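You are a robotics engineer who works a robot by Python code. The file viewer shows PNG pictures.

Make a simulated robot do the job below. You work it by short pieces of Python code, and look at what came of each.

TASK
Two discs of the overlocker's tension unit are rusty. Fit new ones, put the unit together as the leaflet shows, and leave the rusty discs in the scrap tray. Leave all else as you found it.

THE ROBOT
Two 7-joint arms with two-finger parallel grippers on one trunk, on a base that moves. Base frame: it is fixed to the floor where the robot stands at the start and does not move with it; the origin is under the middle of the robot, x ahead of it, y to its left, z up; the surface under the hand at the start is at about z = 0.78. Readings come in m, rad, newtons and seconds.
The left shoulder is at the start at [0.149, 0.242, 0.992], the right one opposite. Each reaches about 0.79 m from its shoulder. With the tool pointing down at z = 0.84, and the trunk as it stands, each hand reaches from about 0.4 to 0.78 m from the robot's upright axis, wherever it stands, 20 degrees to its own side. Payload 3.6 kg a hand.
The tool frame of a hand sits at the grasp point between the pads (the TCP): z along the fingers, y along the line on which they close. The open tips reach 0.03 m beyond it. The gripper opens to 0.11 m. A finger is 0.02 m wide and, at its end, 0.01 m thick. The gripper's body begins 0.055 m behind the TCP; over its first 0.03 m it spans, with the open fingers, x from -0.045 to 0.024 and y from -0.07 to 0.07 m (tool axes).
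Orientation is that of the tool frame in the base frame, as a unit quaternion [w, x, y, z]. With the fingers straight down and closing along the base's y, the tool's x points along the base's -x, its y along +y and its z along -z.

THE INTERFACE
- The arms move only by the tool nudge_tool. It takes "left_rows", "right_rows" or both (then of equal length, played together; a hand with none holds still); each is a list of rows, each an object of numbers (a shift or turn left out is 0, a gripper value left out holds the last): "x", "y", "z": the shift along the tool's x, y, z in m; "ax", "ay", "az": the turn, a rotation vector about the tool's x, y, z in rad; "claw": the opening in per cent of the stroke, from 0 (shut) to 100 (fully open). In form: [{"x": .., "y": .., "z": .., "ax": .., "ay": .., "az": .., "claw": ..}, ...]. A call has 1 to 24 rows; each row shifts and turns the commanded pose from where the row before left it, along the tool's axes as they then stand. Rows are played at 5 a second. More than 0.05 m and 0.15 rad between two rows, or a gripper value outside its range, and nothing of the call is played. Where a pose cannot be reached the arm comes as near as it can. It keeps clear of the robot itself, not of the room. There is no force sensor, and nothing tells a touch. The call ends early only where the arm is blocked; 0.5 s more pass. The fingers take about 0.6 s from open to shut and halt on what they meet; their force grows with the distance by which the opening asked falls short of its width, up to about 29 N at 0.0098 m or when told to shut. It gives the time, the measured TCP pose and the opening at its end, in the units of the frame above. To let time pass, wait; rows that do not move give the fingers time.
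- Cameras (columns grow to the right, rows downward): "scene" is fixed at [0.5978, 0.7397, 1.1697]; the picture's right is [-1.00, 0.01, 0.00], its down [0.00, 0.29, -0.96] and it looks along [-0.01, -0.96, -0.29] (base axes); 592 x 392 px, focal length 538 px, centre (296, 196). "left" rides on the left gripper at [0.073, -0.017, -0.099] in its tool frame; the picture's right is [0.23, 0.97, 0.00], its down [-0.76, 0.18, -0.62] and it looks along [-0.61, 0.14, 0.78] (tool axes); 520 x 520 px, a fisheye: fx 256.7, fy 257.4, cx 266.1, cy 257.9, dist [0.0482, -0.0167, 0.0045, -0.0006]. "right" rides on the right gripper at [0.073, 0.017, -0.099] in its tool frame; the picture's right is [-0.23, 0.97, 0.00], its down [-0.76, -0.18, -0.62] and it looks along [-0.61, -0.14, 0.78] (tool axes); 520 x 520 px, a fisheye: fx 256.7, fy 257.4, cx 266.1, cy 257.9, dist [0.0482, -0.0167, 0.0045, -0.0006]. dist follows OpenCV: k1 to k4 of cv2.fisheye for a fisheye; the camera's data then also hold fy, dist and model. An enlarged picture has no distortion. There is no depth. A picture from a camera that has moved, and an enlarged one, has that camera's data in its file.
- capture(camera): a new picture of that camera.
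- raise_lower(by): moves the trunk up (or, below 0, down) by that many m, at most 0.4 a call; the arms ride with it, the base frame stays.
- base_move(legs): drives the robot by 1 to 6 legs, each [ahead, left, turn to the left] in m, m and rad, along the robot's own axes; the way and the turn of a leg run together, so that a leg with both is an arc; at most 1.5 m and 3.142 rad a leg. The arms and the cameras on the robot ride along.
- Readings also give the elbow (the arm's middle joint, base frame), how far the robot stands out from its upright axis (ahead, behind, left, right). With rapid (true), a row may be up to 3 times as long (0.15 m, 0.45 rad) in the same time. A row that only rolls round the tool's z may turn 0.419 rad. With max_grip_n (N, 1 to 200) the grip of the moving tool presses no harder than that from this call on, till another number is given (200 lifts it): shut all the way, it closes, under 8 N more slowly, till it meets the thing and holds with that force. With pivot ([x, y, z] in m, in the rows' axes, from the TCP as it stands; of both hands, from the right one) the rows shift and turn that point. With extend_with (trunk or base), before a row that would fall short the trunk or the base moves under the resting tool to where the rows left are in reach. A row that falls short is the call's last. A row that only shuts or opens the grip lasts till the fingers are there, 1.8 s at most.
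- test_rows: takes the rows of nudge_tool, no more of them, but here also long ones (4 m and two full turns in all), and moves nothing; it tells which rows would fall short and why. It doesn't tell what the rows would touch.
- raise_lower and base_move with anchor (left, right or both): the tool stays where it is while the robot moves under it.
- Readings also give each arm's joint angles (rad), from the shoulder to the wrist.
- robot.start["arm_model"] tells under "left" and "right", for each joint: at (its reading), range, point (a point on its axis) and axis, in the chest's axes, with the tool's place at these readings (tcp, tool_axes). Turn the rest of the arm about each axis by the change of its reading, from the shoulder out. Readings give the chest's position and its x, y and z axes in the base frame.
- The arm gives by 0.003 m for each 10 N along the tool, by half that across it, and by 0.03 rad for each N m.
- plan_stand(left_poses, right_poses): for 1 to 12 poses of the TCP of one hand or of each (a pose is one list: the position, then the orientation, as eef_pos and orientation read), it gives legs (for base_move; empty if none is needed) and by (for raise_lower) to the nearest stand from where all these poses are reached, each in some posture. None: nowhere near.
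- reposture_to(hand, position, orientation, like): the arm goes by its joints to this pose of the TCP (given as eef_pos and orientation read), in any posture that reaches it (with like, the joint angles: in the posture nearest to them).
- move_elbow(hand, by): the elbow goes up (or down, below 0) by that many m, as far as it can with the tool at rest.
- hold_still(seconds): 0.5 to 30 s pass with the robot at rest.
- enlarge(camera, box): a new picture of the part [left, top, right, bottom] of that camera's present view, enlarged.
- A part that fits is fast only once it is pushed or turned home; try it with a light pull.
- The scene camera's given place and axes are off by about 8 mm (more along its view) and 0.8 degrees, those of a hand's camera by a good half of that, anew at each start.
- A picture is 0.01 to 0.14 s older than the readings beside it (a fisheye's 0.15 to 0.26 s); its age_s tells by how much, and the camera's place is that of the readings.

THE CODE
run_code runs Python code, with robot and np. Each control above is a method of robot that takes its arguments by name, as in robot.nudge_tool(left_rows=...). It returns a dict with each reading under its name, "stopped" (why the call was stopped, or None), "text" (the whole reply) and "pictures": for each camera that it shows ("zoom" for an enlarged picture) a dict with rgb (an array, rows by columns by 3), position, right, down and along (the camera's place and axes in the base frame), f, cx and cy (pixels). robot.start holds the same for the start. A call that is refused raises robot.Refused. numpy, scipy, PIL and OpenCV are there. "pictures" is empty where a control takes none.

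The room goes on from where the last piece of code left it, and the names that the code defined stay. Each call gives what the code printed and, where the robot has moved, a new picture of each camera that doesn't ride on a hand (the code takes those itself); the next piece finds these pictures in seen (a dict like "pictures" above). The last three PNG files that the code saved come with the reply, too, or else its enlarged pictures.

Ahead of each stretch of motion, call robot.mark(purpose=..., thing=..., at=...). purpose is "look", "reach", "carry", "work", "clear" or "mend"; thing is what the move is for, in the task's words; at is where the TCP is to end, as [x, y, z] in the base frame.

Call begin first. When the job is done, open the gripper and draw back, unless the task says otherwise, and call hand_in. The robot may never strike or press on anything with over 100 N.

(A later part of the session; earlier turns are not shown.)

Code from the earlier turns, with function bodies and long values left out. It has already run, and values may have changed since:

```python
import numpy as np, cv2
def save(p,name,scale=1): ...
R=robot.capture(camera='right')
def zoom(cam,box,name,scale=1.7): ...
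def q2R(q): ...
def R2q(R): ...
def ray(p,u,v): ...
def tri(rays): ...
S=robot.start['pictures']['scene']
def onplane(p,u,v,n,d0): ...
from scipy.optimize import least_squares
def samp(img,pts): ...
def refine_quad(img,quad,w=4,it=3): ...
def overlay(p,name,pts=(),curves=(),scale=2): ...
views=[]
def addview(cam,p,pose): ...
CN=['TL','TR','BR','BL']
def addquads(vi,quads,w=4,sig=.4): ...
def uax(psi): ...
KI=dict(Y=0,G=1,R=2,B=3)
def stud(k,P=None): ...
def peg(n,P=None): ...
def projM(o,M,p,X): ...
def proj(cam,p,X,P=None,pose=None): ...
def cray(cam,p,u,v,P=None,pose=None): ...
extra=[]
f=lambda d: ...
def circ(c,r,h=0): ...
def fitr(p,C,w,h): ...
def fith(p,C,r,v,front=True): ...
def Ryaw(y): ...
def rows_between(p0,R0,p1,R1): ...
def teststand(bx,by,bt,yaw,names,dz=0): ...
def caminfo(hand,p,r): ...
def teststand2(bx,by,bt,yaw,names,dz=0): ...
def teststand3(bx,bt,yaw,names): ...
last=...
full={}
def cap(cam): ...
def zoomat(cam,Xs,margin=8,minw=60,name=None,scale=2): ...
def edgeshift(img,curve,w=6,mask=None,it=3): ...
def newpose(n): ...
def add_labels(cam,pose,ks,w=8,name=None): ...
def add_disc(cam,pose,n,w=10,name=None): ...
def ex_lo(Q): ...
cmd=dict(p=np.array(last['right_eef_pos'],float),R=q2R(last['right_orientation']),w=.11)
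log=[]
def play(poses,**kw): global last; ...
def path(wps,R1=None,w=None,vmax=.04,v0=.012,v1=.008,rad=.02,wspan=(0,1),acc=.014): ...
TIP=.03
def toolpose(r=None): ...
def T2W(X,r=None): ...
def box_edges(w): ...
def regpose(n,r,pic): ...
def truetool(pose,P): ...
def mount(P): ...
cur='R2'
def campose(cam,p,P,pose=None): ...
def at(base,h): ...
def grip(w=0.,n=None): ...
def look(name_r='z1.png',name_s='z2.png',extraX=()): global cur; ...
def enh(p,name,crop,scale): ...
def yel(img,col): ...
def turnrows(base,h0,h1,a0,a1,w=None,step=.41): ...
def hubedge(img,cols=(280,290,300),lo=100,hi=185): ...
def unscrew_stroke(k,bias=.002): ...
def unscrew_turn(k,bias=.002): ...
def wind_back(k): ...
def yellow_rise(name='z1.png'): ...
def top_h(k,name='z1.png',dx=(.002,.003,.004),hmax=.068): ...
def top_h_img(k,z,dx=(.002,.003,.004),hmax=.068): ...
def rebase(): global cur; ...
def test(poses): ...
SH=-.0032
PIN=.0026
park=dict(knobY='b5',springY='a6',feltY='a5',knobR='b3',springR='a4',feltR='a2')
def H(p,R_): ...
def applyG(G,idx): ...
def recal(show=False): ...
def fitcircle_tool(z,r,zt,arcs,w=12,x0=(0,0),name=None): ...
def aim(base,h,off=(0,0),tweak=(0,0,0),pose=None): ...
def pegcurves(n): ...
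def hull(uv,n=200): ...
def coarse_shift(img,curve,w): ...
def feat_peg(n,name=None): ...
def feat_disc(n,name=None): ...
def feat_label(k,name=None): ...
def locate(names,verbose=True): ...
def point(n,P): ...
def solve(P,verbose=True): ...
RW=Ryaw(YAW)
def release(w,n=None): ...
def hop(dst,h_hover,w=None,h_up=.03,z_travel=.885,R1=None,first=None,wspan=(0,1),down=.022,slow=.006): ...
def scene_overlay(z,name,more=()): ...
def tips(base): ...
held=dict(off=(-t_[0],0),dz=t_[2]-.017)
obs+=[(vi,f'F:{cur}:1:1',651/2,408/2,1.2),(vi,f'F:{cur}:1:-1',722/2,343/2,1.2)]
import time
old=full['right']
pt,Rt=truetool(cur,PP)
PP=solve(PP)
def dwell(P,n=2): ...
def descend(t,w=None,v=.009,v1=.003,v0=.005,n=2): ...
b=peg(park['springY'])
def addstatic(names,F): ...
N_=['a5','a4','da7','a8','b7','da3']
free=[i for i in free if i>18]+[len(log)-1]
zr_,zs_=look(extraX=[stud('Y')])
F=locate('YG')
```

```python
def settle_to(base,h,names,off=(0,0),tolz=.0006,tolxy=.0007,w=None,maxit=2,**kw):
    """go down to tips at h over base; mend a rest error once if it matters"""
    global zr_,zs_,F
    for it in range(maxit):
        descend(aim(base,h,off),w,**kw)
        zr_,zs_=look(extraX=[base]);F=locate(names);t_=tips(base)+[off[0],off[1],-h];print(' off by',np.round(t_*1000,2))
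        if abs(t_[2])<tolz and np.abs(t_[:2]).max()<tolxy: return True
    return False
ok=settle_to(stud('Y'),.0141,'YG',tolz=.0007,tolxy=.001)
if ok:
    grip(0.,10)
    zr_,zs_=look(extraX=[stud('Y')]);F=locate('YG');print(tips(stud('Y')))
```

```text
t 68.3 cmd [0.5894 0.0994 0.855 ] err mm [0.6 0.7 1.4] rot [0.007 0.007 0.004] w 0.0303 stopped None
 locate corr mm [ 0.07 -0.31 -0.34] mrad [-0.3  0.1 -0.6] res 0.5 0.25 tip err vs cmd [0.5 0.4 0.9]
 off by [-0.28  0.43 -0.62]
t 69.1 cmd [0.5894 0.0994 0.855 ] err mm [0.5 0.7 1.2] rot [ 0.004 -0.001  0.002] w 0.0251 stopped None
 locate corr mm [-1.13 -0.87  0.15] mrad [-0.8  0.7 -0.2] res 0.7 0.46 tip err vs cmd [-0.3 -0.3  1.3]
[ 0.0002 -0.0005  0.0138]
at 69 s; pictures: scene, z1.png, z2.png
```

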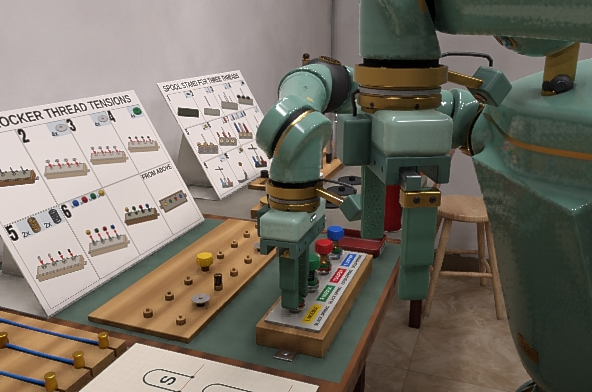

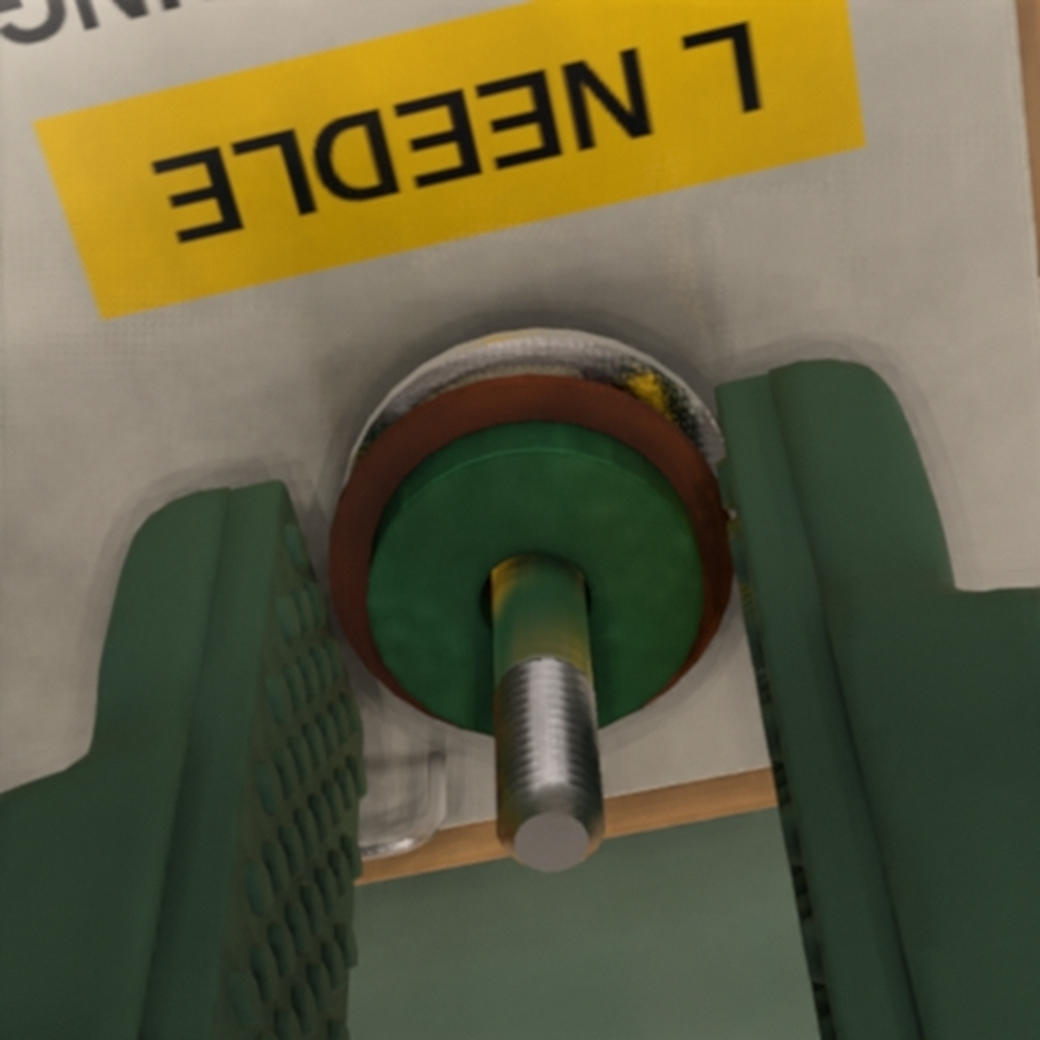

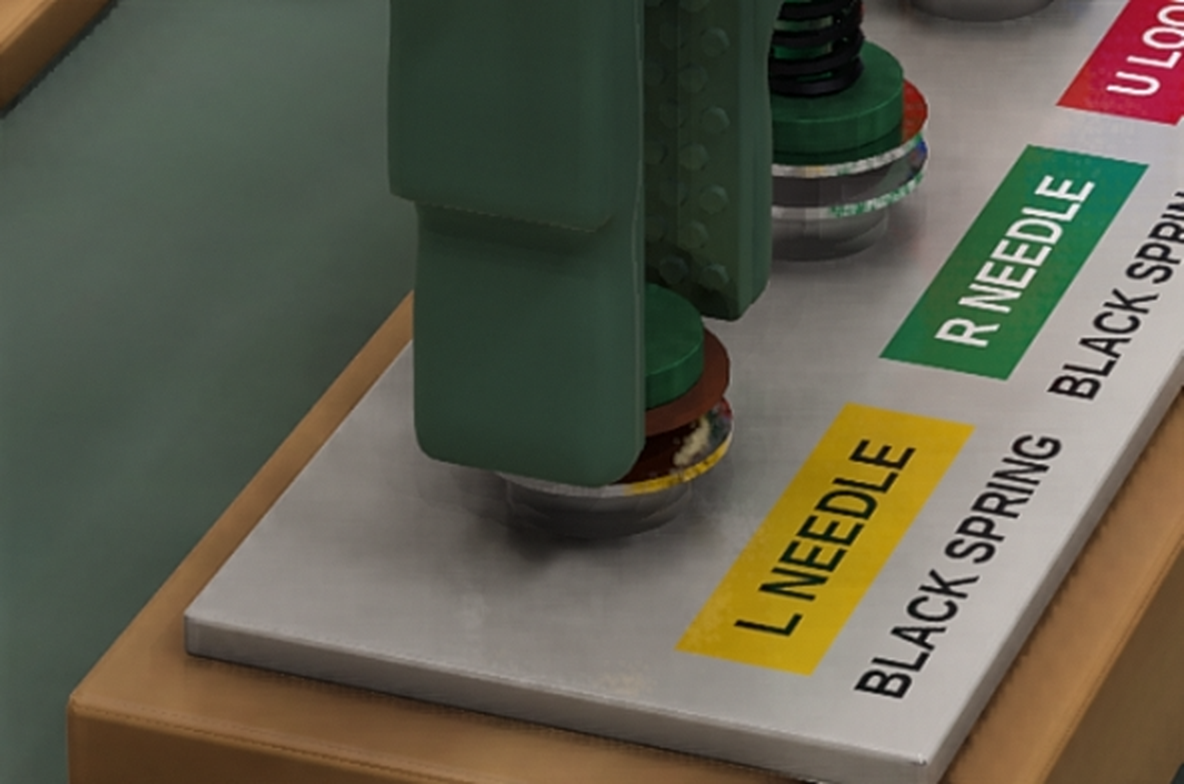

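```python
robot.mark(purpose='mend',thing='felt washer on the yellow stud',at=list(at(stud('Y'),.015)))
t=cmd['p']+[0,0,.0014]
play([(cmd['p'],RW,.0295),(t,RW,None),(t,RW,None),(t,RW,None)])
zr_,zs_=look(extraX=[stud('Y')]);F=locate('YG');t_=tips(stud('Y'));print(t_)
if .0144<t_[2]<.0158:
    grip(0.,10)
    zr_,zs_=look(extraX=[stud('Y')]);F=locate('YG');print(tips(stud('Y')))
scene_overlay(zs_,'z3.png',[circ(stud('Y'),r_,h) for r_,h in [(.013,.013),(.013,.007),(.0105,.017)]])
```

```text
t 70.5 cmd [0.5894 0.0994 0.8564] err mm [ 0.6  0.5 -0. ] rot [ 0.002 -0.     0.002] w 0.0294 stopped None
 locate corr mm [-0.68  0.59  1.11] mrad [-0.6  0.5  0.5] res 0.5 0.22 tip err vs cmd [-0.3  0.9  1.1]
[0.0006 0.0006 0.015 ]
t 71.7 cmd [0.5894 0.0994 0.8564] err mm [0.4 1.  0.2] rot [0.002 0.002 0.004] w 0.0201 stopped None
 locate corr mm [-0.34 -0.44  0.49] mrad [-1.2  0.6  0.6] res 0.6 0.37 tip err vs cmd [0.  0.5 0.7]
[0.0002 0.0004 0.0147]
at 72 s; pictures: scene, z1.png, z2.png, z3.png
```

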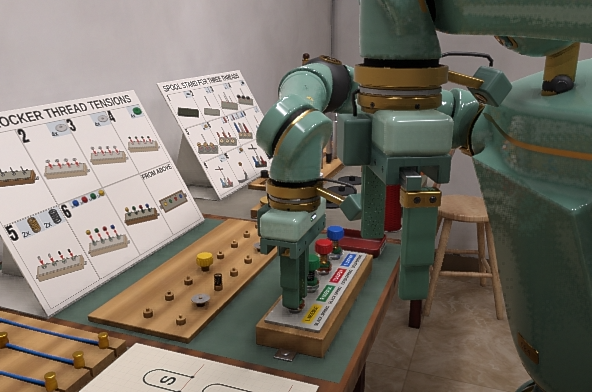

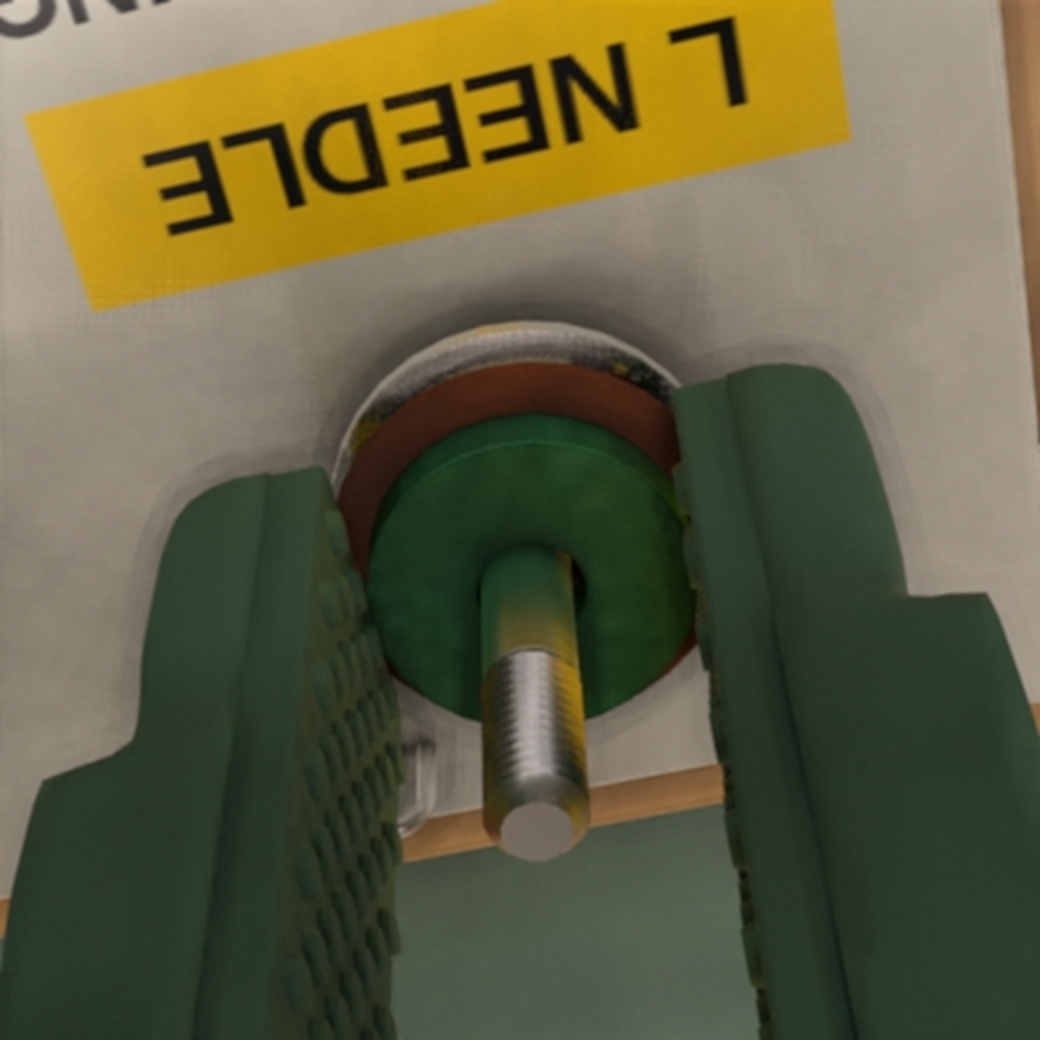

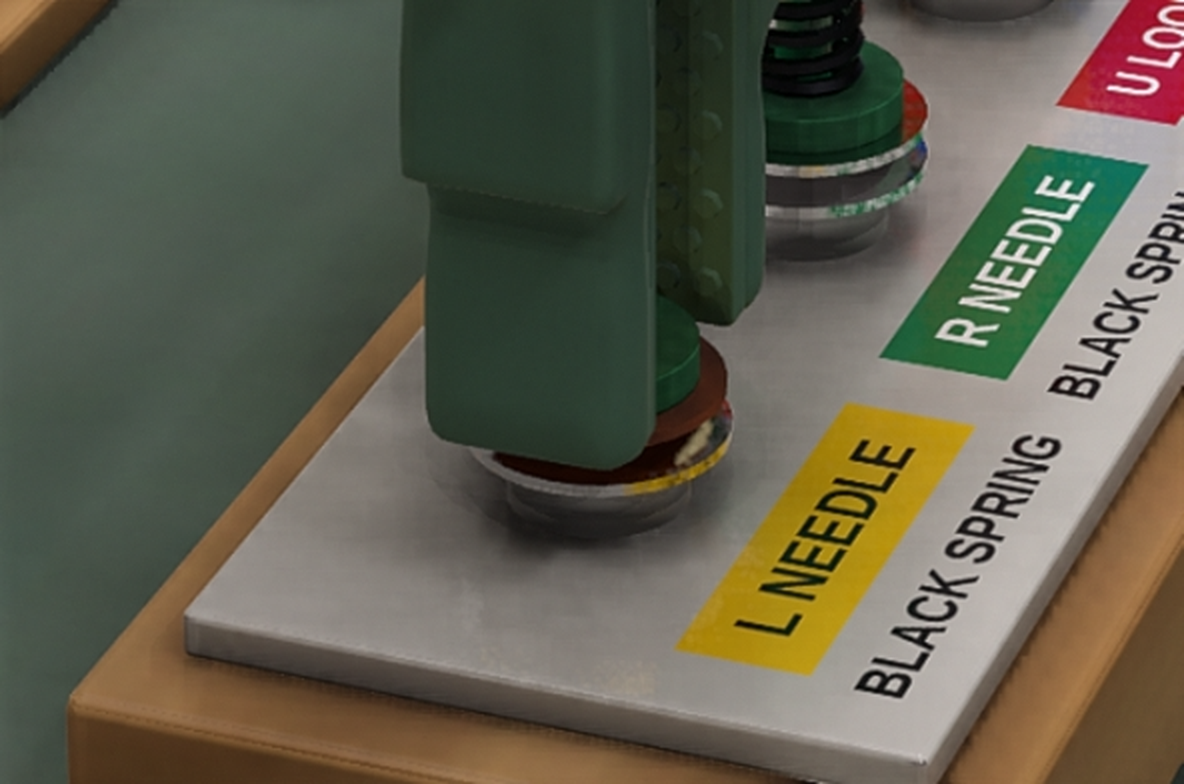

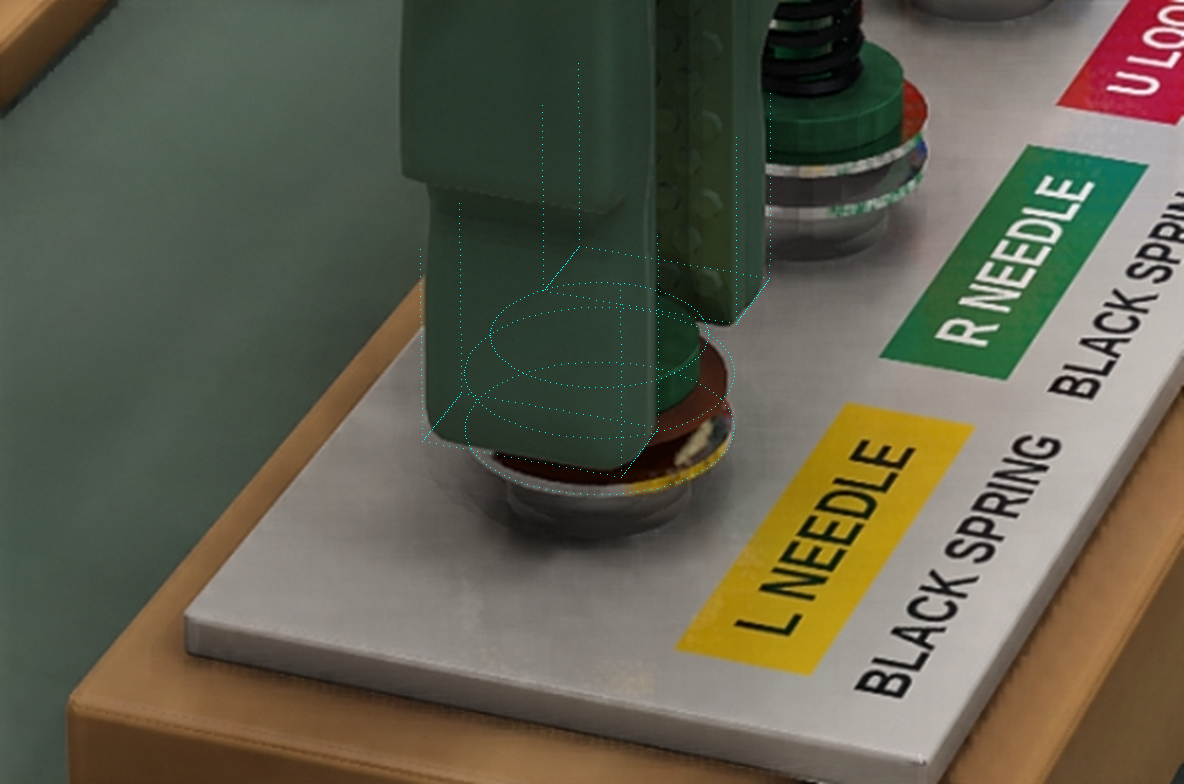

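```python
t_=tips(stud('Y'));held=dict(dz=t_[2]-.013)
c,g,e=fitcircle_tool(zr_,.0105,TIP+held['dz']-.004,[(-50,50),(125,150),(210,235)],w=8);print(c,g,e);held['off']=(c[0],c[1])
b=peg(park['feltY'])
robot.mark(purpose='carry',thing='felt washer to a peg',at=list(at(b,SH+held['dz'])))
play(dwell(hop(b-RW[:,0]*held['off'][0],PIN+.004+held['dz'],h_up=.034,first=.004,slow=.003)));free.append(len(log)-1)
zr_,zs_=look(extraX=[b]);F=locate(['a4','da7','b4','da3','a2']);print(tips(b),held)
print(fitcircle_tool(zr_,.0105,TIP+held['dz']-.004,[(125,235)],w=12,name='z3.png'))
```

```text
[0.0002 0.0003 0.0277] 0.78 0.57
t 75.0 cmd [ 0.6852 -0.0546  0.8394] err mm [ 1.   0.5 -0.7] rot [0.002 0.002 0.004] w 0.0201 stopped None
 locate corr mm [-0.79  0.11  0.38] mrad [-0.3  1.7 -0.6] res 14.0 6.24 tip err vs cmd [-0.1  0.7 -0.4]
[0.0002 0.0006 0.0079] {'dz': np.float64(0.0016596456471569387), 'off': (np.float64(0.00020484662074022827), np.float64(0.0002998715777083376))}
(array([-0.0008, -0.0001,  0.0277]), np.float64(-0.05), np.float64(0.23))
at 75 s; pictures: scene, z1.png, z2.png, z3.png
```

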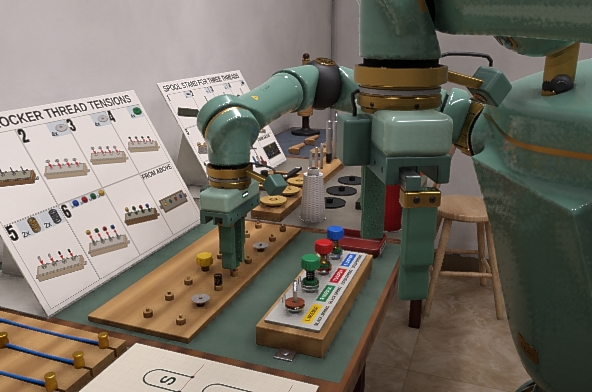

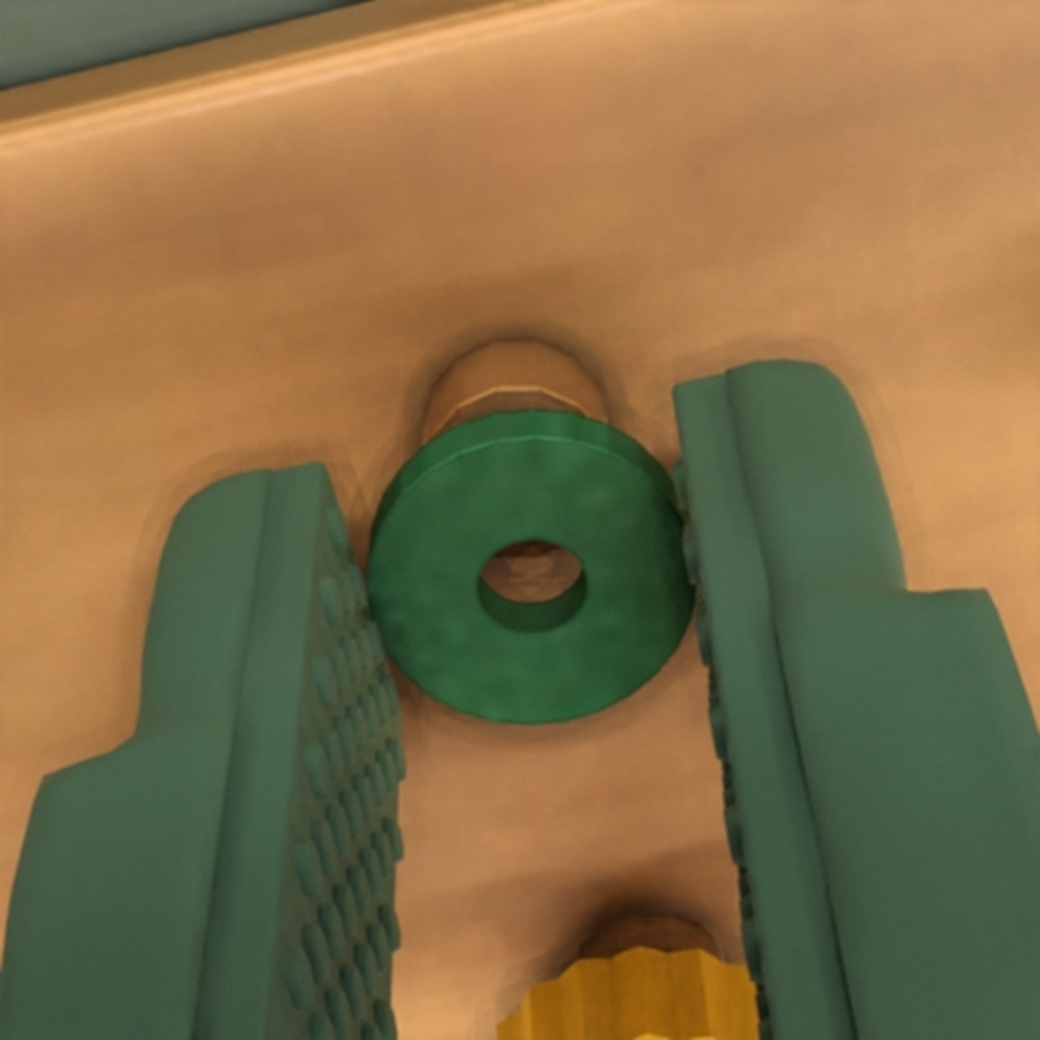

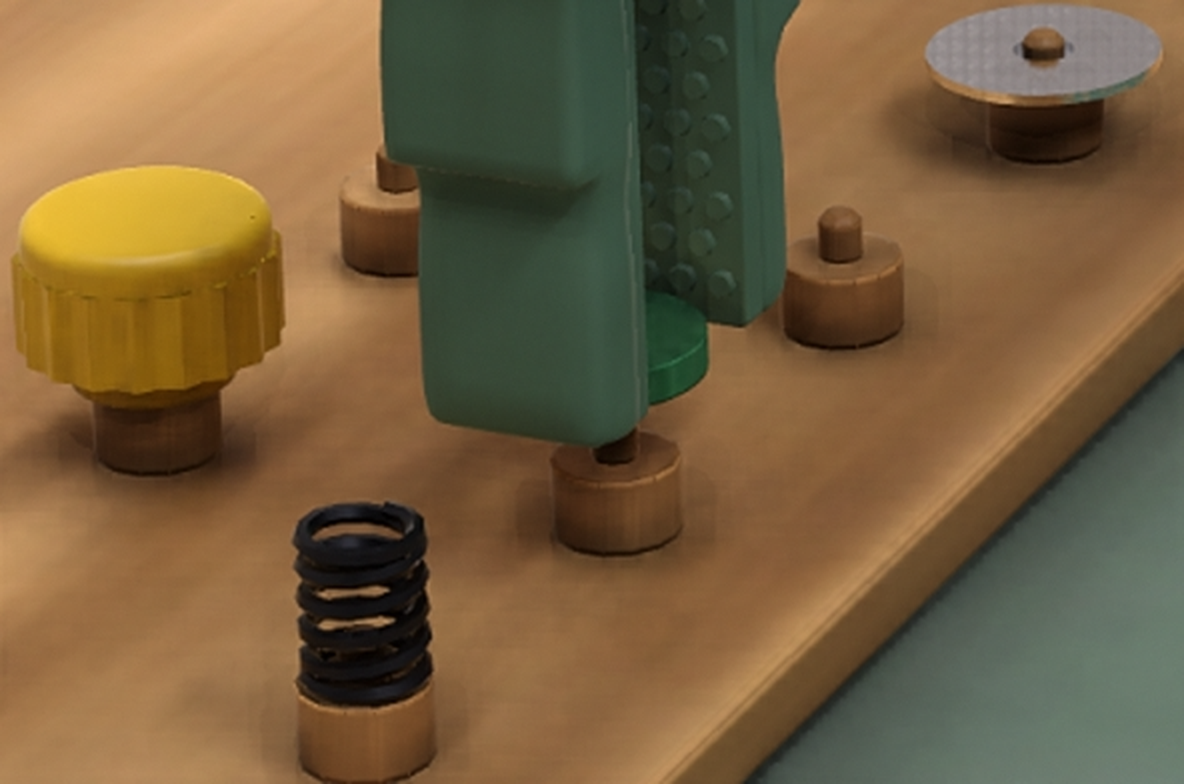

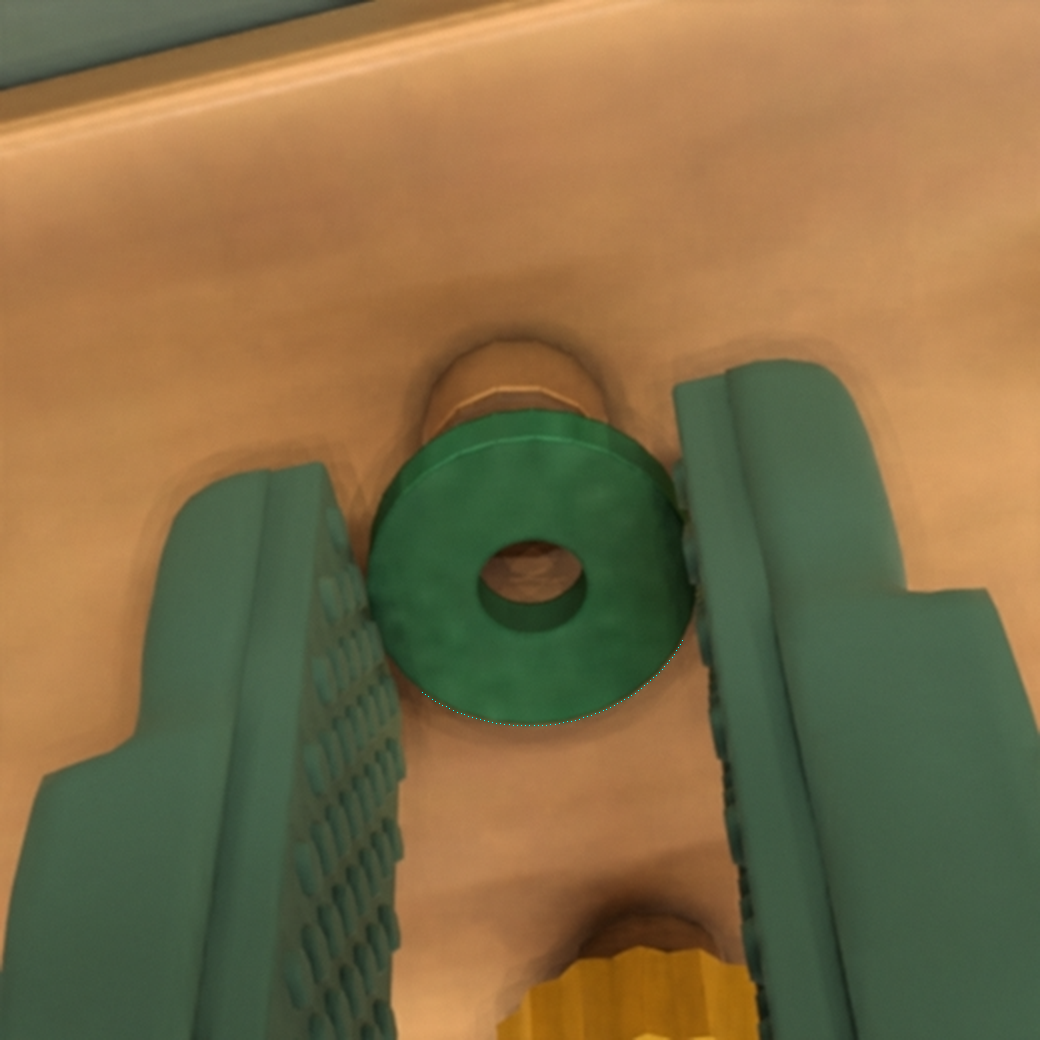

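```python
def locate(names,verbose=True):
    F=[]
    for n in names:
        try: F+=feat_label(n) if n in KI else feat_disc(n[1:]) if n[0]=='d' else feat_peg(n)
        except Exception as e_: print('no',n,str(e_)[:40])
    def res(x):
        Q=dict(PP);Q.update({f'{cur}_{i}':x[i] for i in range(6)});o,M=campose('right',None,Q,cur)
        return np.r_[np.concatenate([(projM(o,M,z,X)-uv)/s for z,X,uv,s in F]),x[:3]/.0015,x[3:]/.0008]
    drop=0
    while True:
        s=least_squares(res,np.zeros(6),x_scale=.001,loss='cauchy',f_scale=2)
        e=np.linalg.norm(s.fun[:-6].reshape(-1,2),axis=1)
        if e.max()<3.5 or len(F)<=3: break
        F.pop(int(e.argmax()));drop+=1
    for i in range(6): PP[f'{cur}_{i}']=s.x[i]
    pt,Rt=truetool(cur,PP)
    if verbose: print(' locate corr',np.round(s.x[3:]*1000,2),'n',len(F),'dropped',drop,'res',np.round(e.max(),1),'tip err vs cmd',np.round(1000*(pt+Rt[:,2]*TIP-cmd['p']-cmd['R'][:,2]*TIP),1))
    return F
F=locate(['a4','da7','da3','a2','b3','a8']);held['off']=(-.0008,0)
settle_to(b,SH+held['dz']+.0003,['a4','da7','da3','a2','b3','a8'],held['off'],maxit=1)
t_=tips(b)
assert t_[2]<SH+held['dz']+.0015
free.append(len(log)-1);free=free[-8:];recal()
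robot.mark(purpose='clear',thing='felt washer',at=list(cmd['p']+[0,0,.03]))
release(.030)
robot.mark(purpose='reach',thing='rusty disc on the yellow stud',at=list(at(stud('Y'),.0108)))
play(dwell(hop(stud('Y'),.019,.035,h_up=.012,down=.045)));free.append(len(log)-1)
zr_,zs_=look(extraX=[stud('Y')]);F=locate('YG');print(tips(stud('Y')))
_=zoomat('scene',[peg('a5')+[0,0,.02],peg('a5')-[0,0,.012]],name='z3.png')
```

```text
locate corr [-0.84  0.03  0.48] n 6 dropped 0 res 0.6 tip err vs cmd [-0.1  0.6 -0.3]
t 76.1 cmd [ 0.6844 -0.0548  0.8302] err mm [ 1.1 -0.8  0.7] rot [0.002 0.002 0.004] w 0.0201 stopped None
 locate corr [-0.4   0.58  0.61] n 6 dropped 0 res 0.8 tip err vs cmd [0.5 0.2 1.3]
 off by [-0.73 -0.16  1.58]
Traceback (most recent call last):
  File "code50", line 23, in <module>
    assert t_[2]<SH+held['dz']+.0015
           ^^^^^^^^^^^^^^^^^^^^^^^^^
AssertionError
at 76 s; pictures: scene, z1.png, z2.png
```

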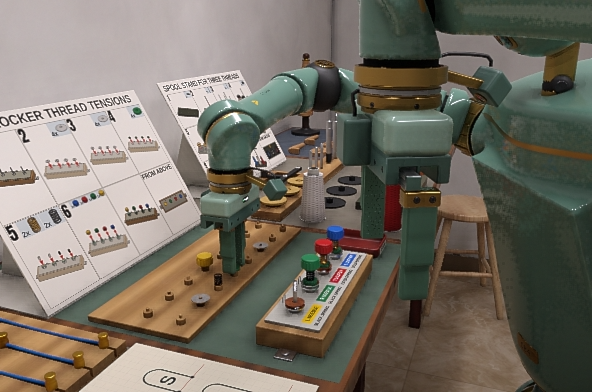

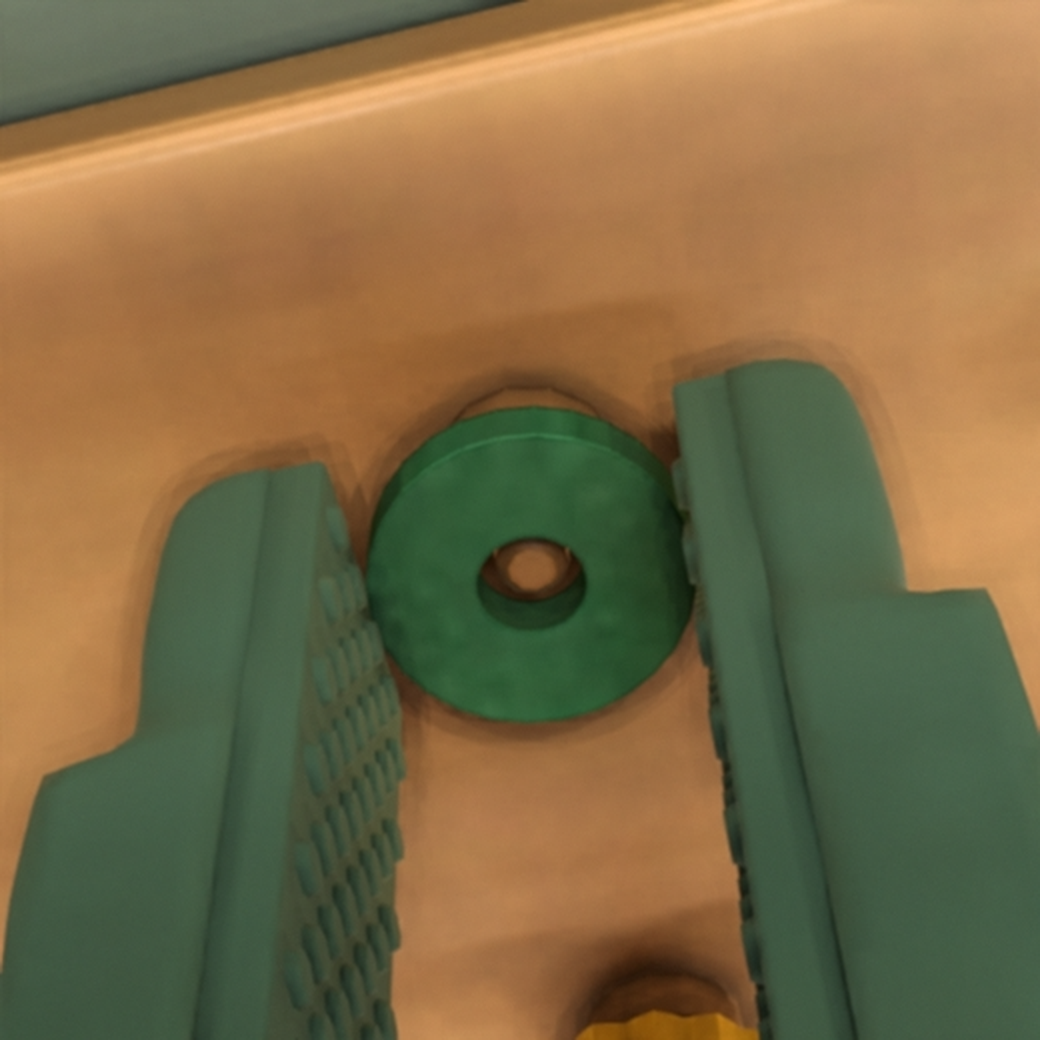

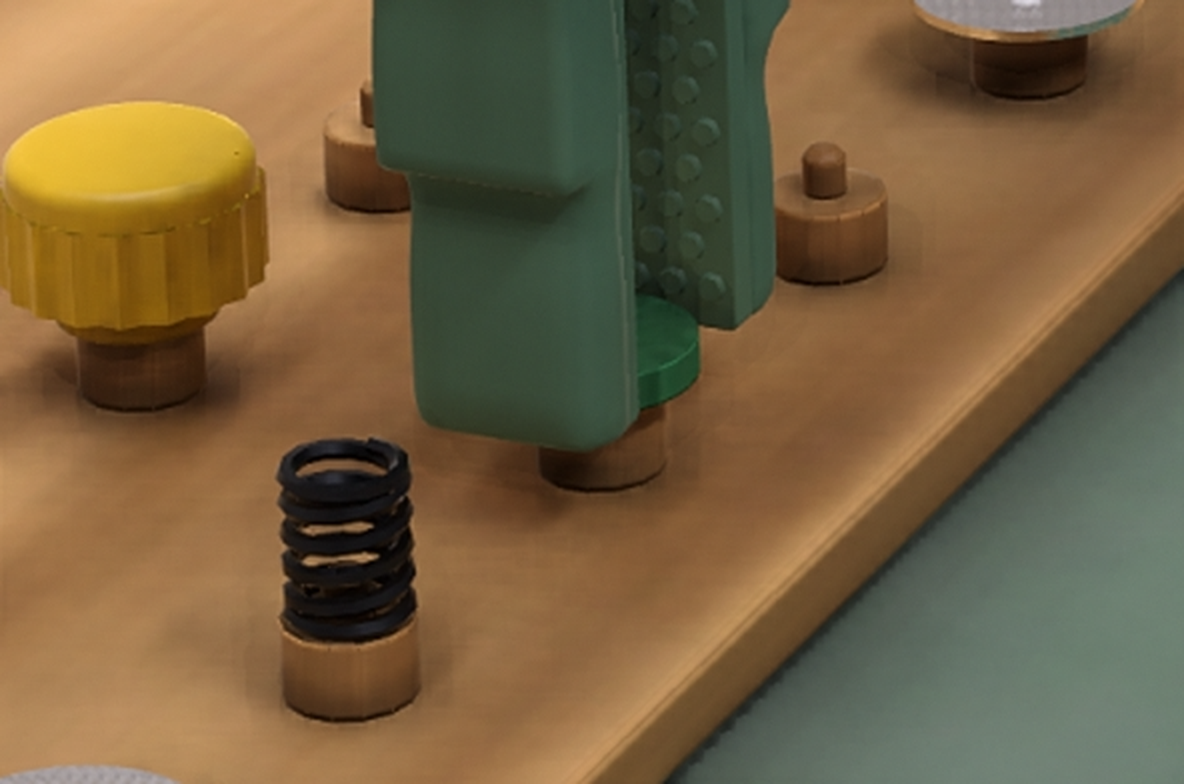

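```python
free.append(len(log)-1);free=free[-8:];recal()
t=cmd['p']-[0,0,.0016]
play([(t,RW,None),(t,RW,None),(t,RW,.030)])
robot.mark(purpose='reach',thing='rusty disc on the yellow stud',at=list(at(stud('Y'),.0108)))
play(dwell(hop(stud('Y'),.019,.035,h_up=.012,down=.045)));free.append(len(log)-1)
zr_,zs_=look(extraX=[stud('Y')]);F=locate('YG');print(tips(stud('Y')))
_=zoomat('scene',[peg('a5')+[0,0,.02],peg('a5')-[0,0,.012]],name='z3.png')
```

```text
recal [ 1.3  1.   1.3  0.5 -0.1  0.2]
t 77.0 cmd [ 0.6849 -0.0547  0.8286] err mm [ 0.2 -1.1  0.4] rot [0.003 0.004 0.004] w 0.0301 stopped None
t 79.9 cmd [0.5894 0.0995 0.8615] err mm [-0.6 -0.7 -0.1] rot [0.003 0.004 0.004] w 0.0342 stopped None
 locate corr [-0.7  -0.21  0.6 ] n 8 dropped 0 res 0.8 tip err vs cmd [-1.5 -0.6  0.5]
[ 0.0012 -0.0011  0.0195]
at 80 s; pictures: scene, z1.png, z2.png, z3.png
```

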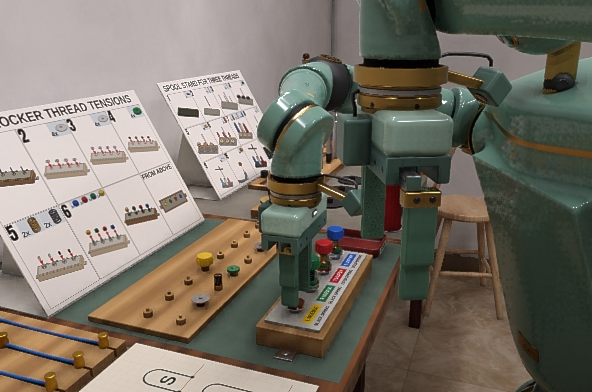

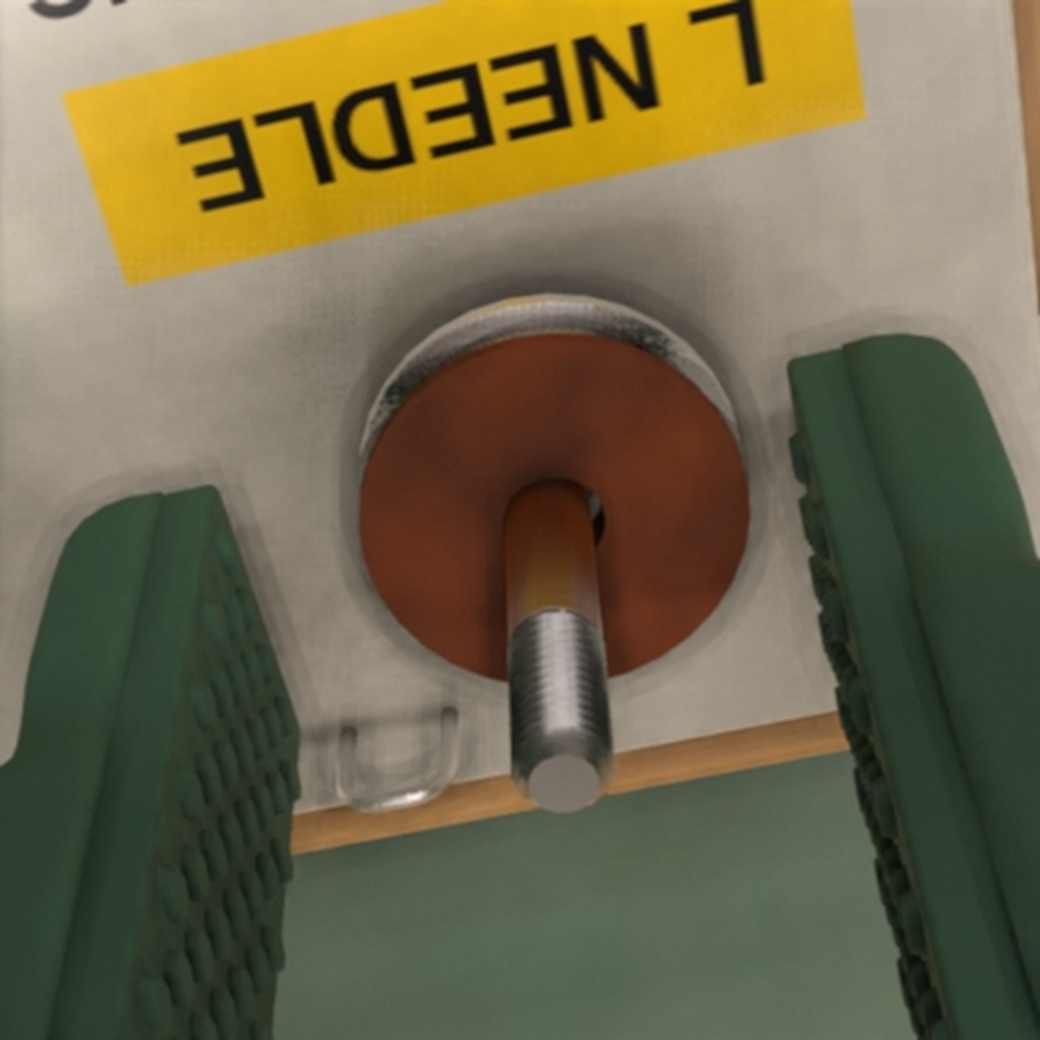

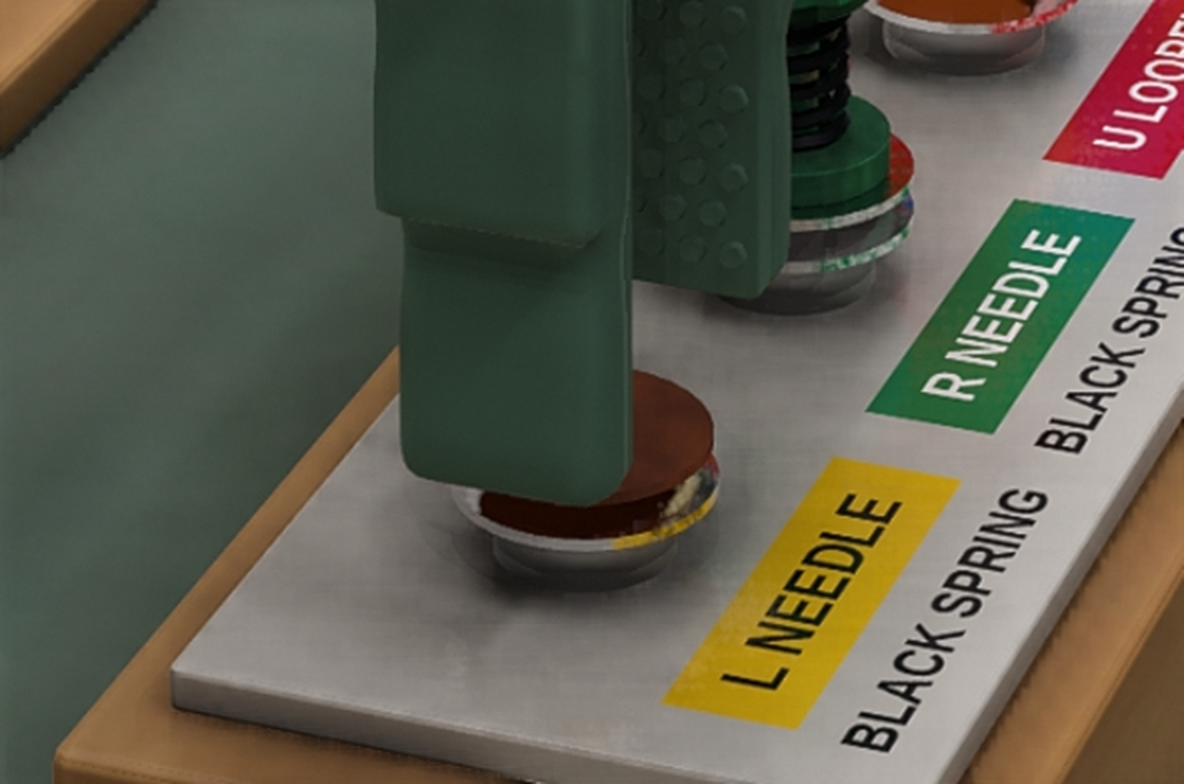

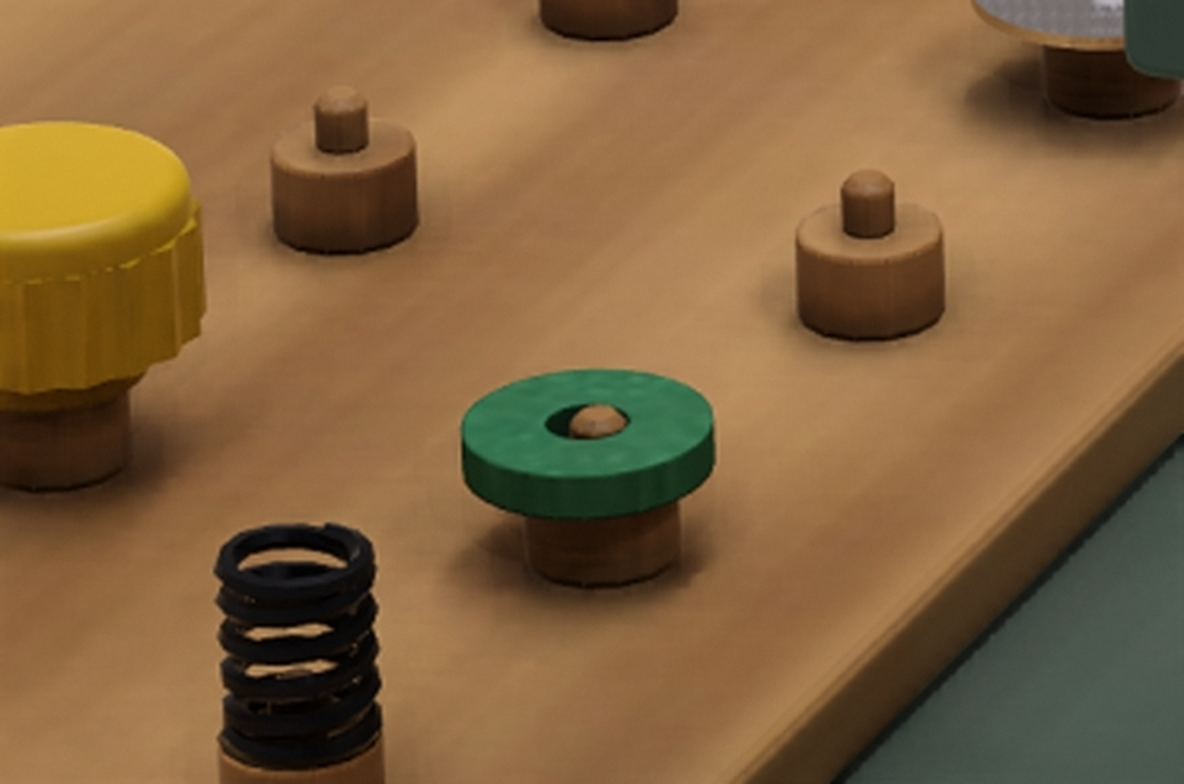

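```python
p0_=R['pictures']['right']
def two(uv0,uv1):
    return tri([cray('right',p0_,uv0[0]/2,uv0[1]/2,pose='R0'),cray('right',p0_,uv1[0]/2,uv1[1]/2,pose='R1')])
print('red cone top',two((308,279),(204,145)),'white cone top',tri([cray('right',p0_,204/2,401/2,pose='R1'),cray('scene',S,314,170)]))
for n_,a_,b_ in [('tray c1',(470,243),(387,135)),('c2',(589,257),(508,149)),('c3',(571,381),(479,287)),('c4',(461,372),(368,267))]: print(n_,two(a_,b_))
ok=settle_to(stud('Y'),.0109,'YG',off=(-.0003,0),tolz=.0011,tolxy=.001)
if ok:
    grip(0.,10)
    zr_,zs_=look(extraX=[stud('Y')]);F=locate('YG');print(tips(stud('Y')))
```

```text
red cone top (array([ 0.3974, -0.29  ,  0.8785]), [np.float64(0.1), np.float64(0.1)]) white cone top (array([ 0.5468, -0.3455,  0.8869]), [np.float64(1.4), np.float64(1.4)])
tray c1 (array([ 0.4165, -0.2084,  0.7867]), [np.float64(0.2), np.float64(0.2)])
c2 (array([ 0.4433, -0.1297,  0.7998]), [np.float64(0.6), np.float64(0.6)])
c3 (array([ 0.5333, -0.1621,  0.8008]), [np.float64(1.2), np.float64(1.2)])
c4 (array([ 0.5049, -0.2387,  0.8021]), [np.float64(1.1), np.float64(1.1)])
t 81.0 cmd [0.5907 0.1002 0.8529] err mm [-0.3 -0.3 -0.4] rot [0.003 0.004 0.004] w 0.0342 stopped None
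 locate corr [-0.53 -0.3   0.36] n 8 dropped 0 res 0.5 tip err vs cmd [-0.8 -0.8 -0.3]
 off by [-0.71  0.06 -0.74]
t 82.0 cmd [0.5907 0.1002 0.8529] err mm [-0.4 -0.4  0.1] rot [ 0.004 -0.001  0.004] w 0.0251 stopped None
 locate corr [-0.43  0.22 -0.  ] n 8 dropped 0 res 0.5 tip err vs cmd [-0.9 -0.4  0.2]
[-0.0002  0.0005  0.0106]
at 82 s; pictures: scene, z1.png, z2.png
```

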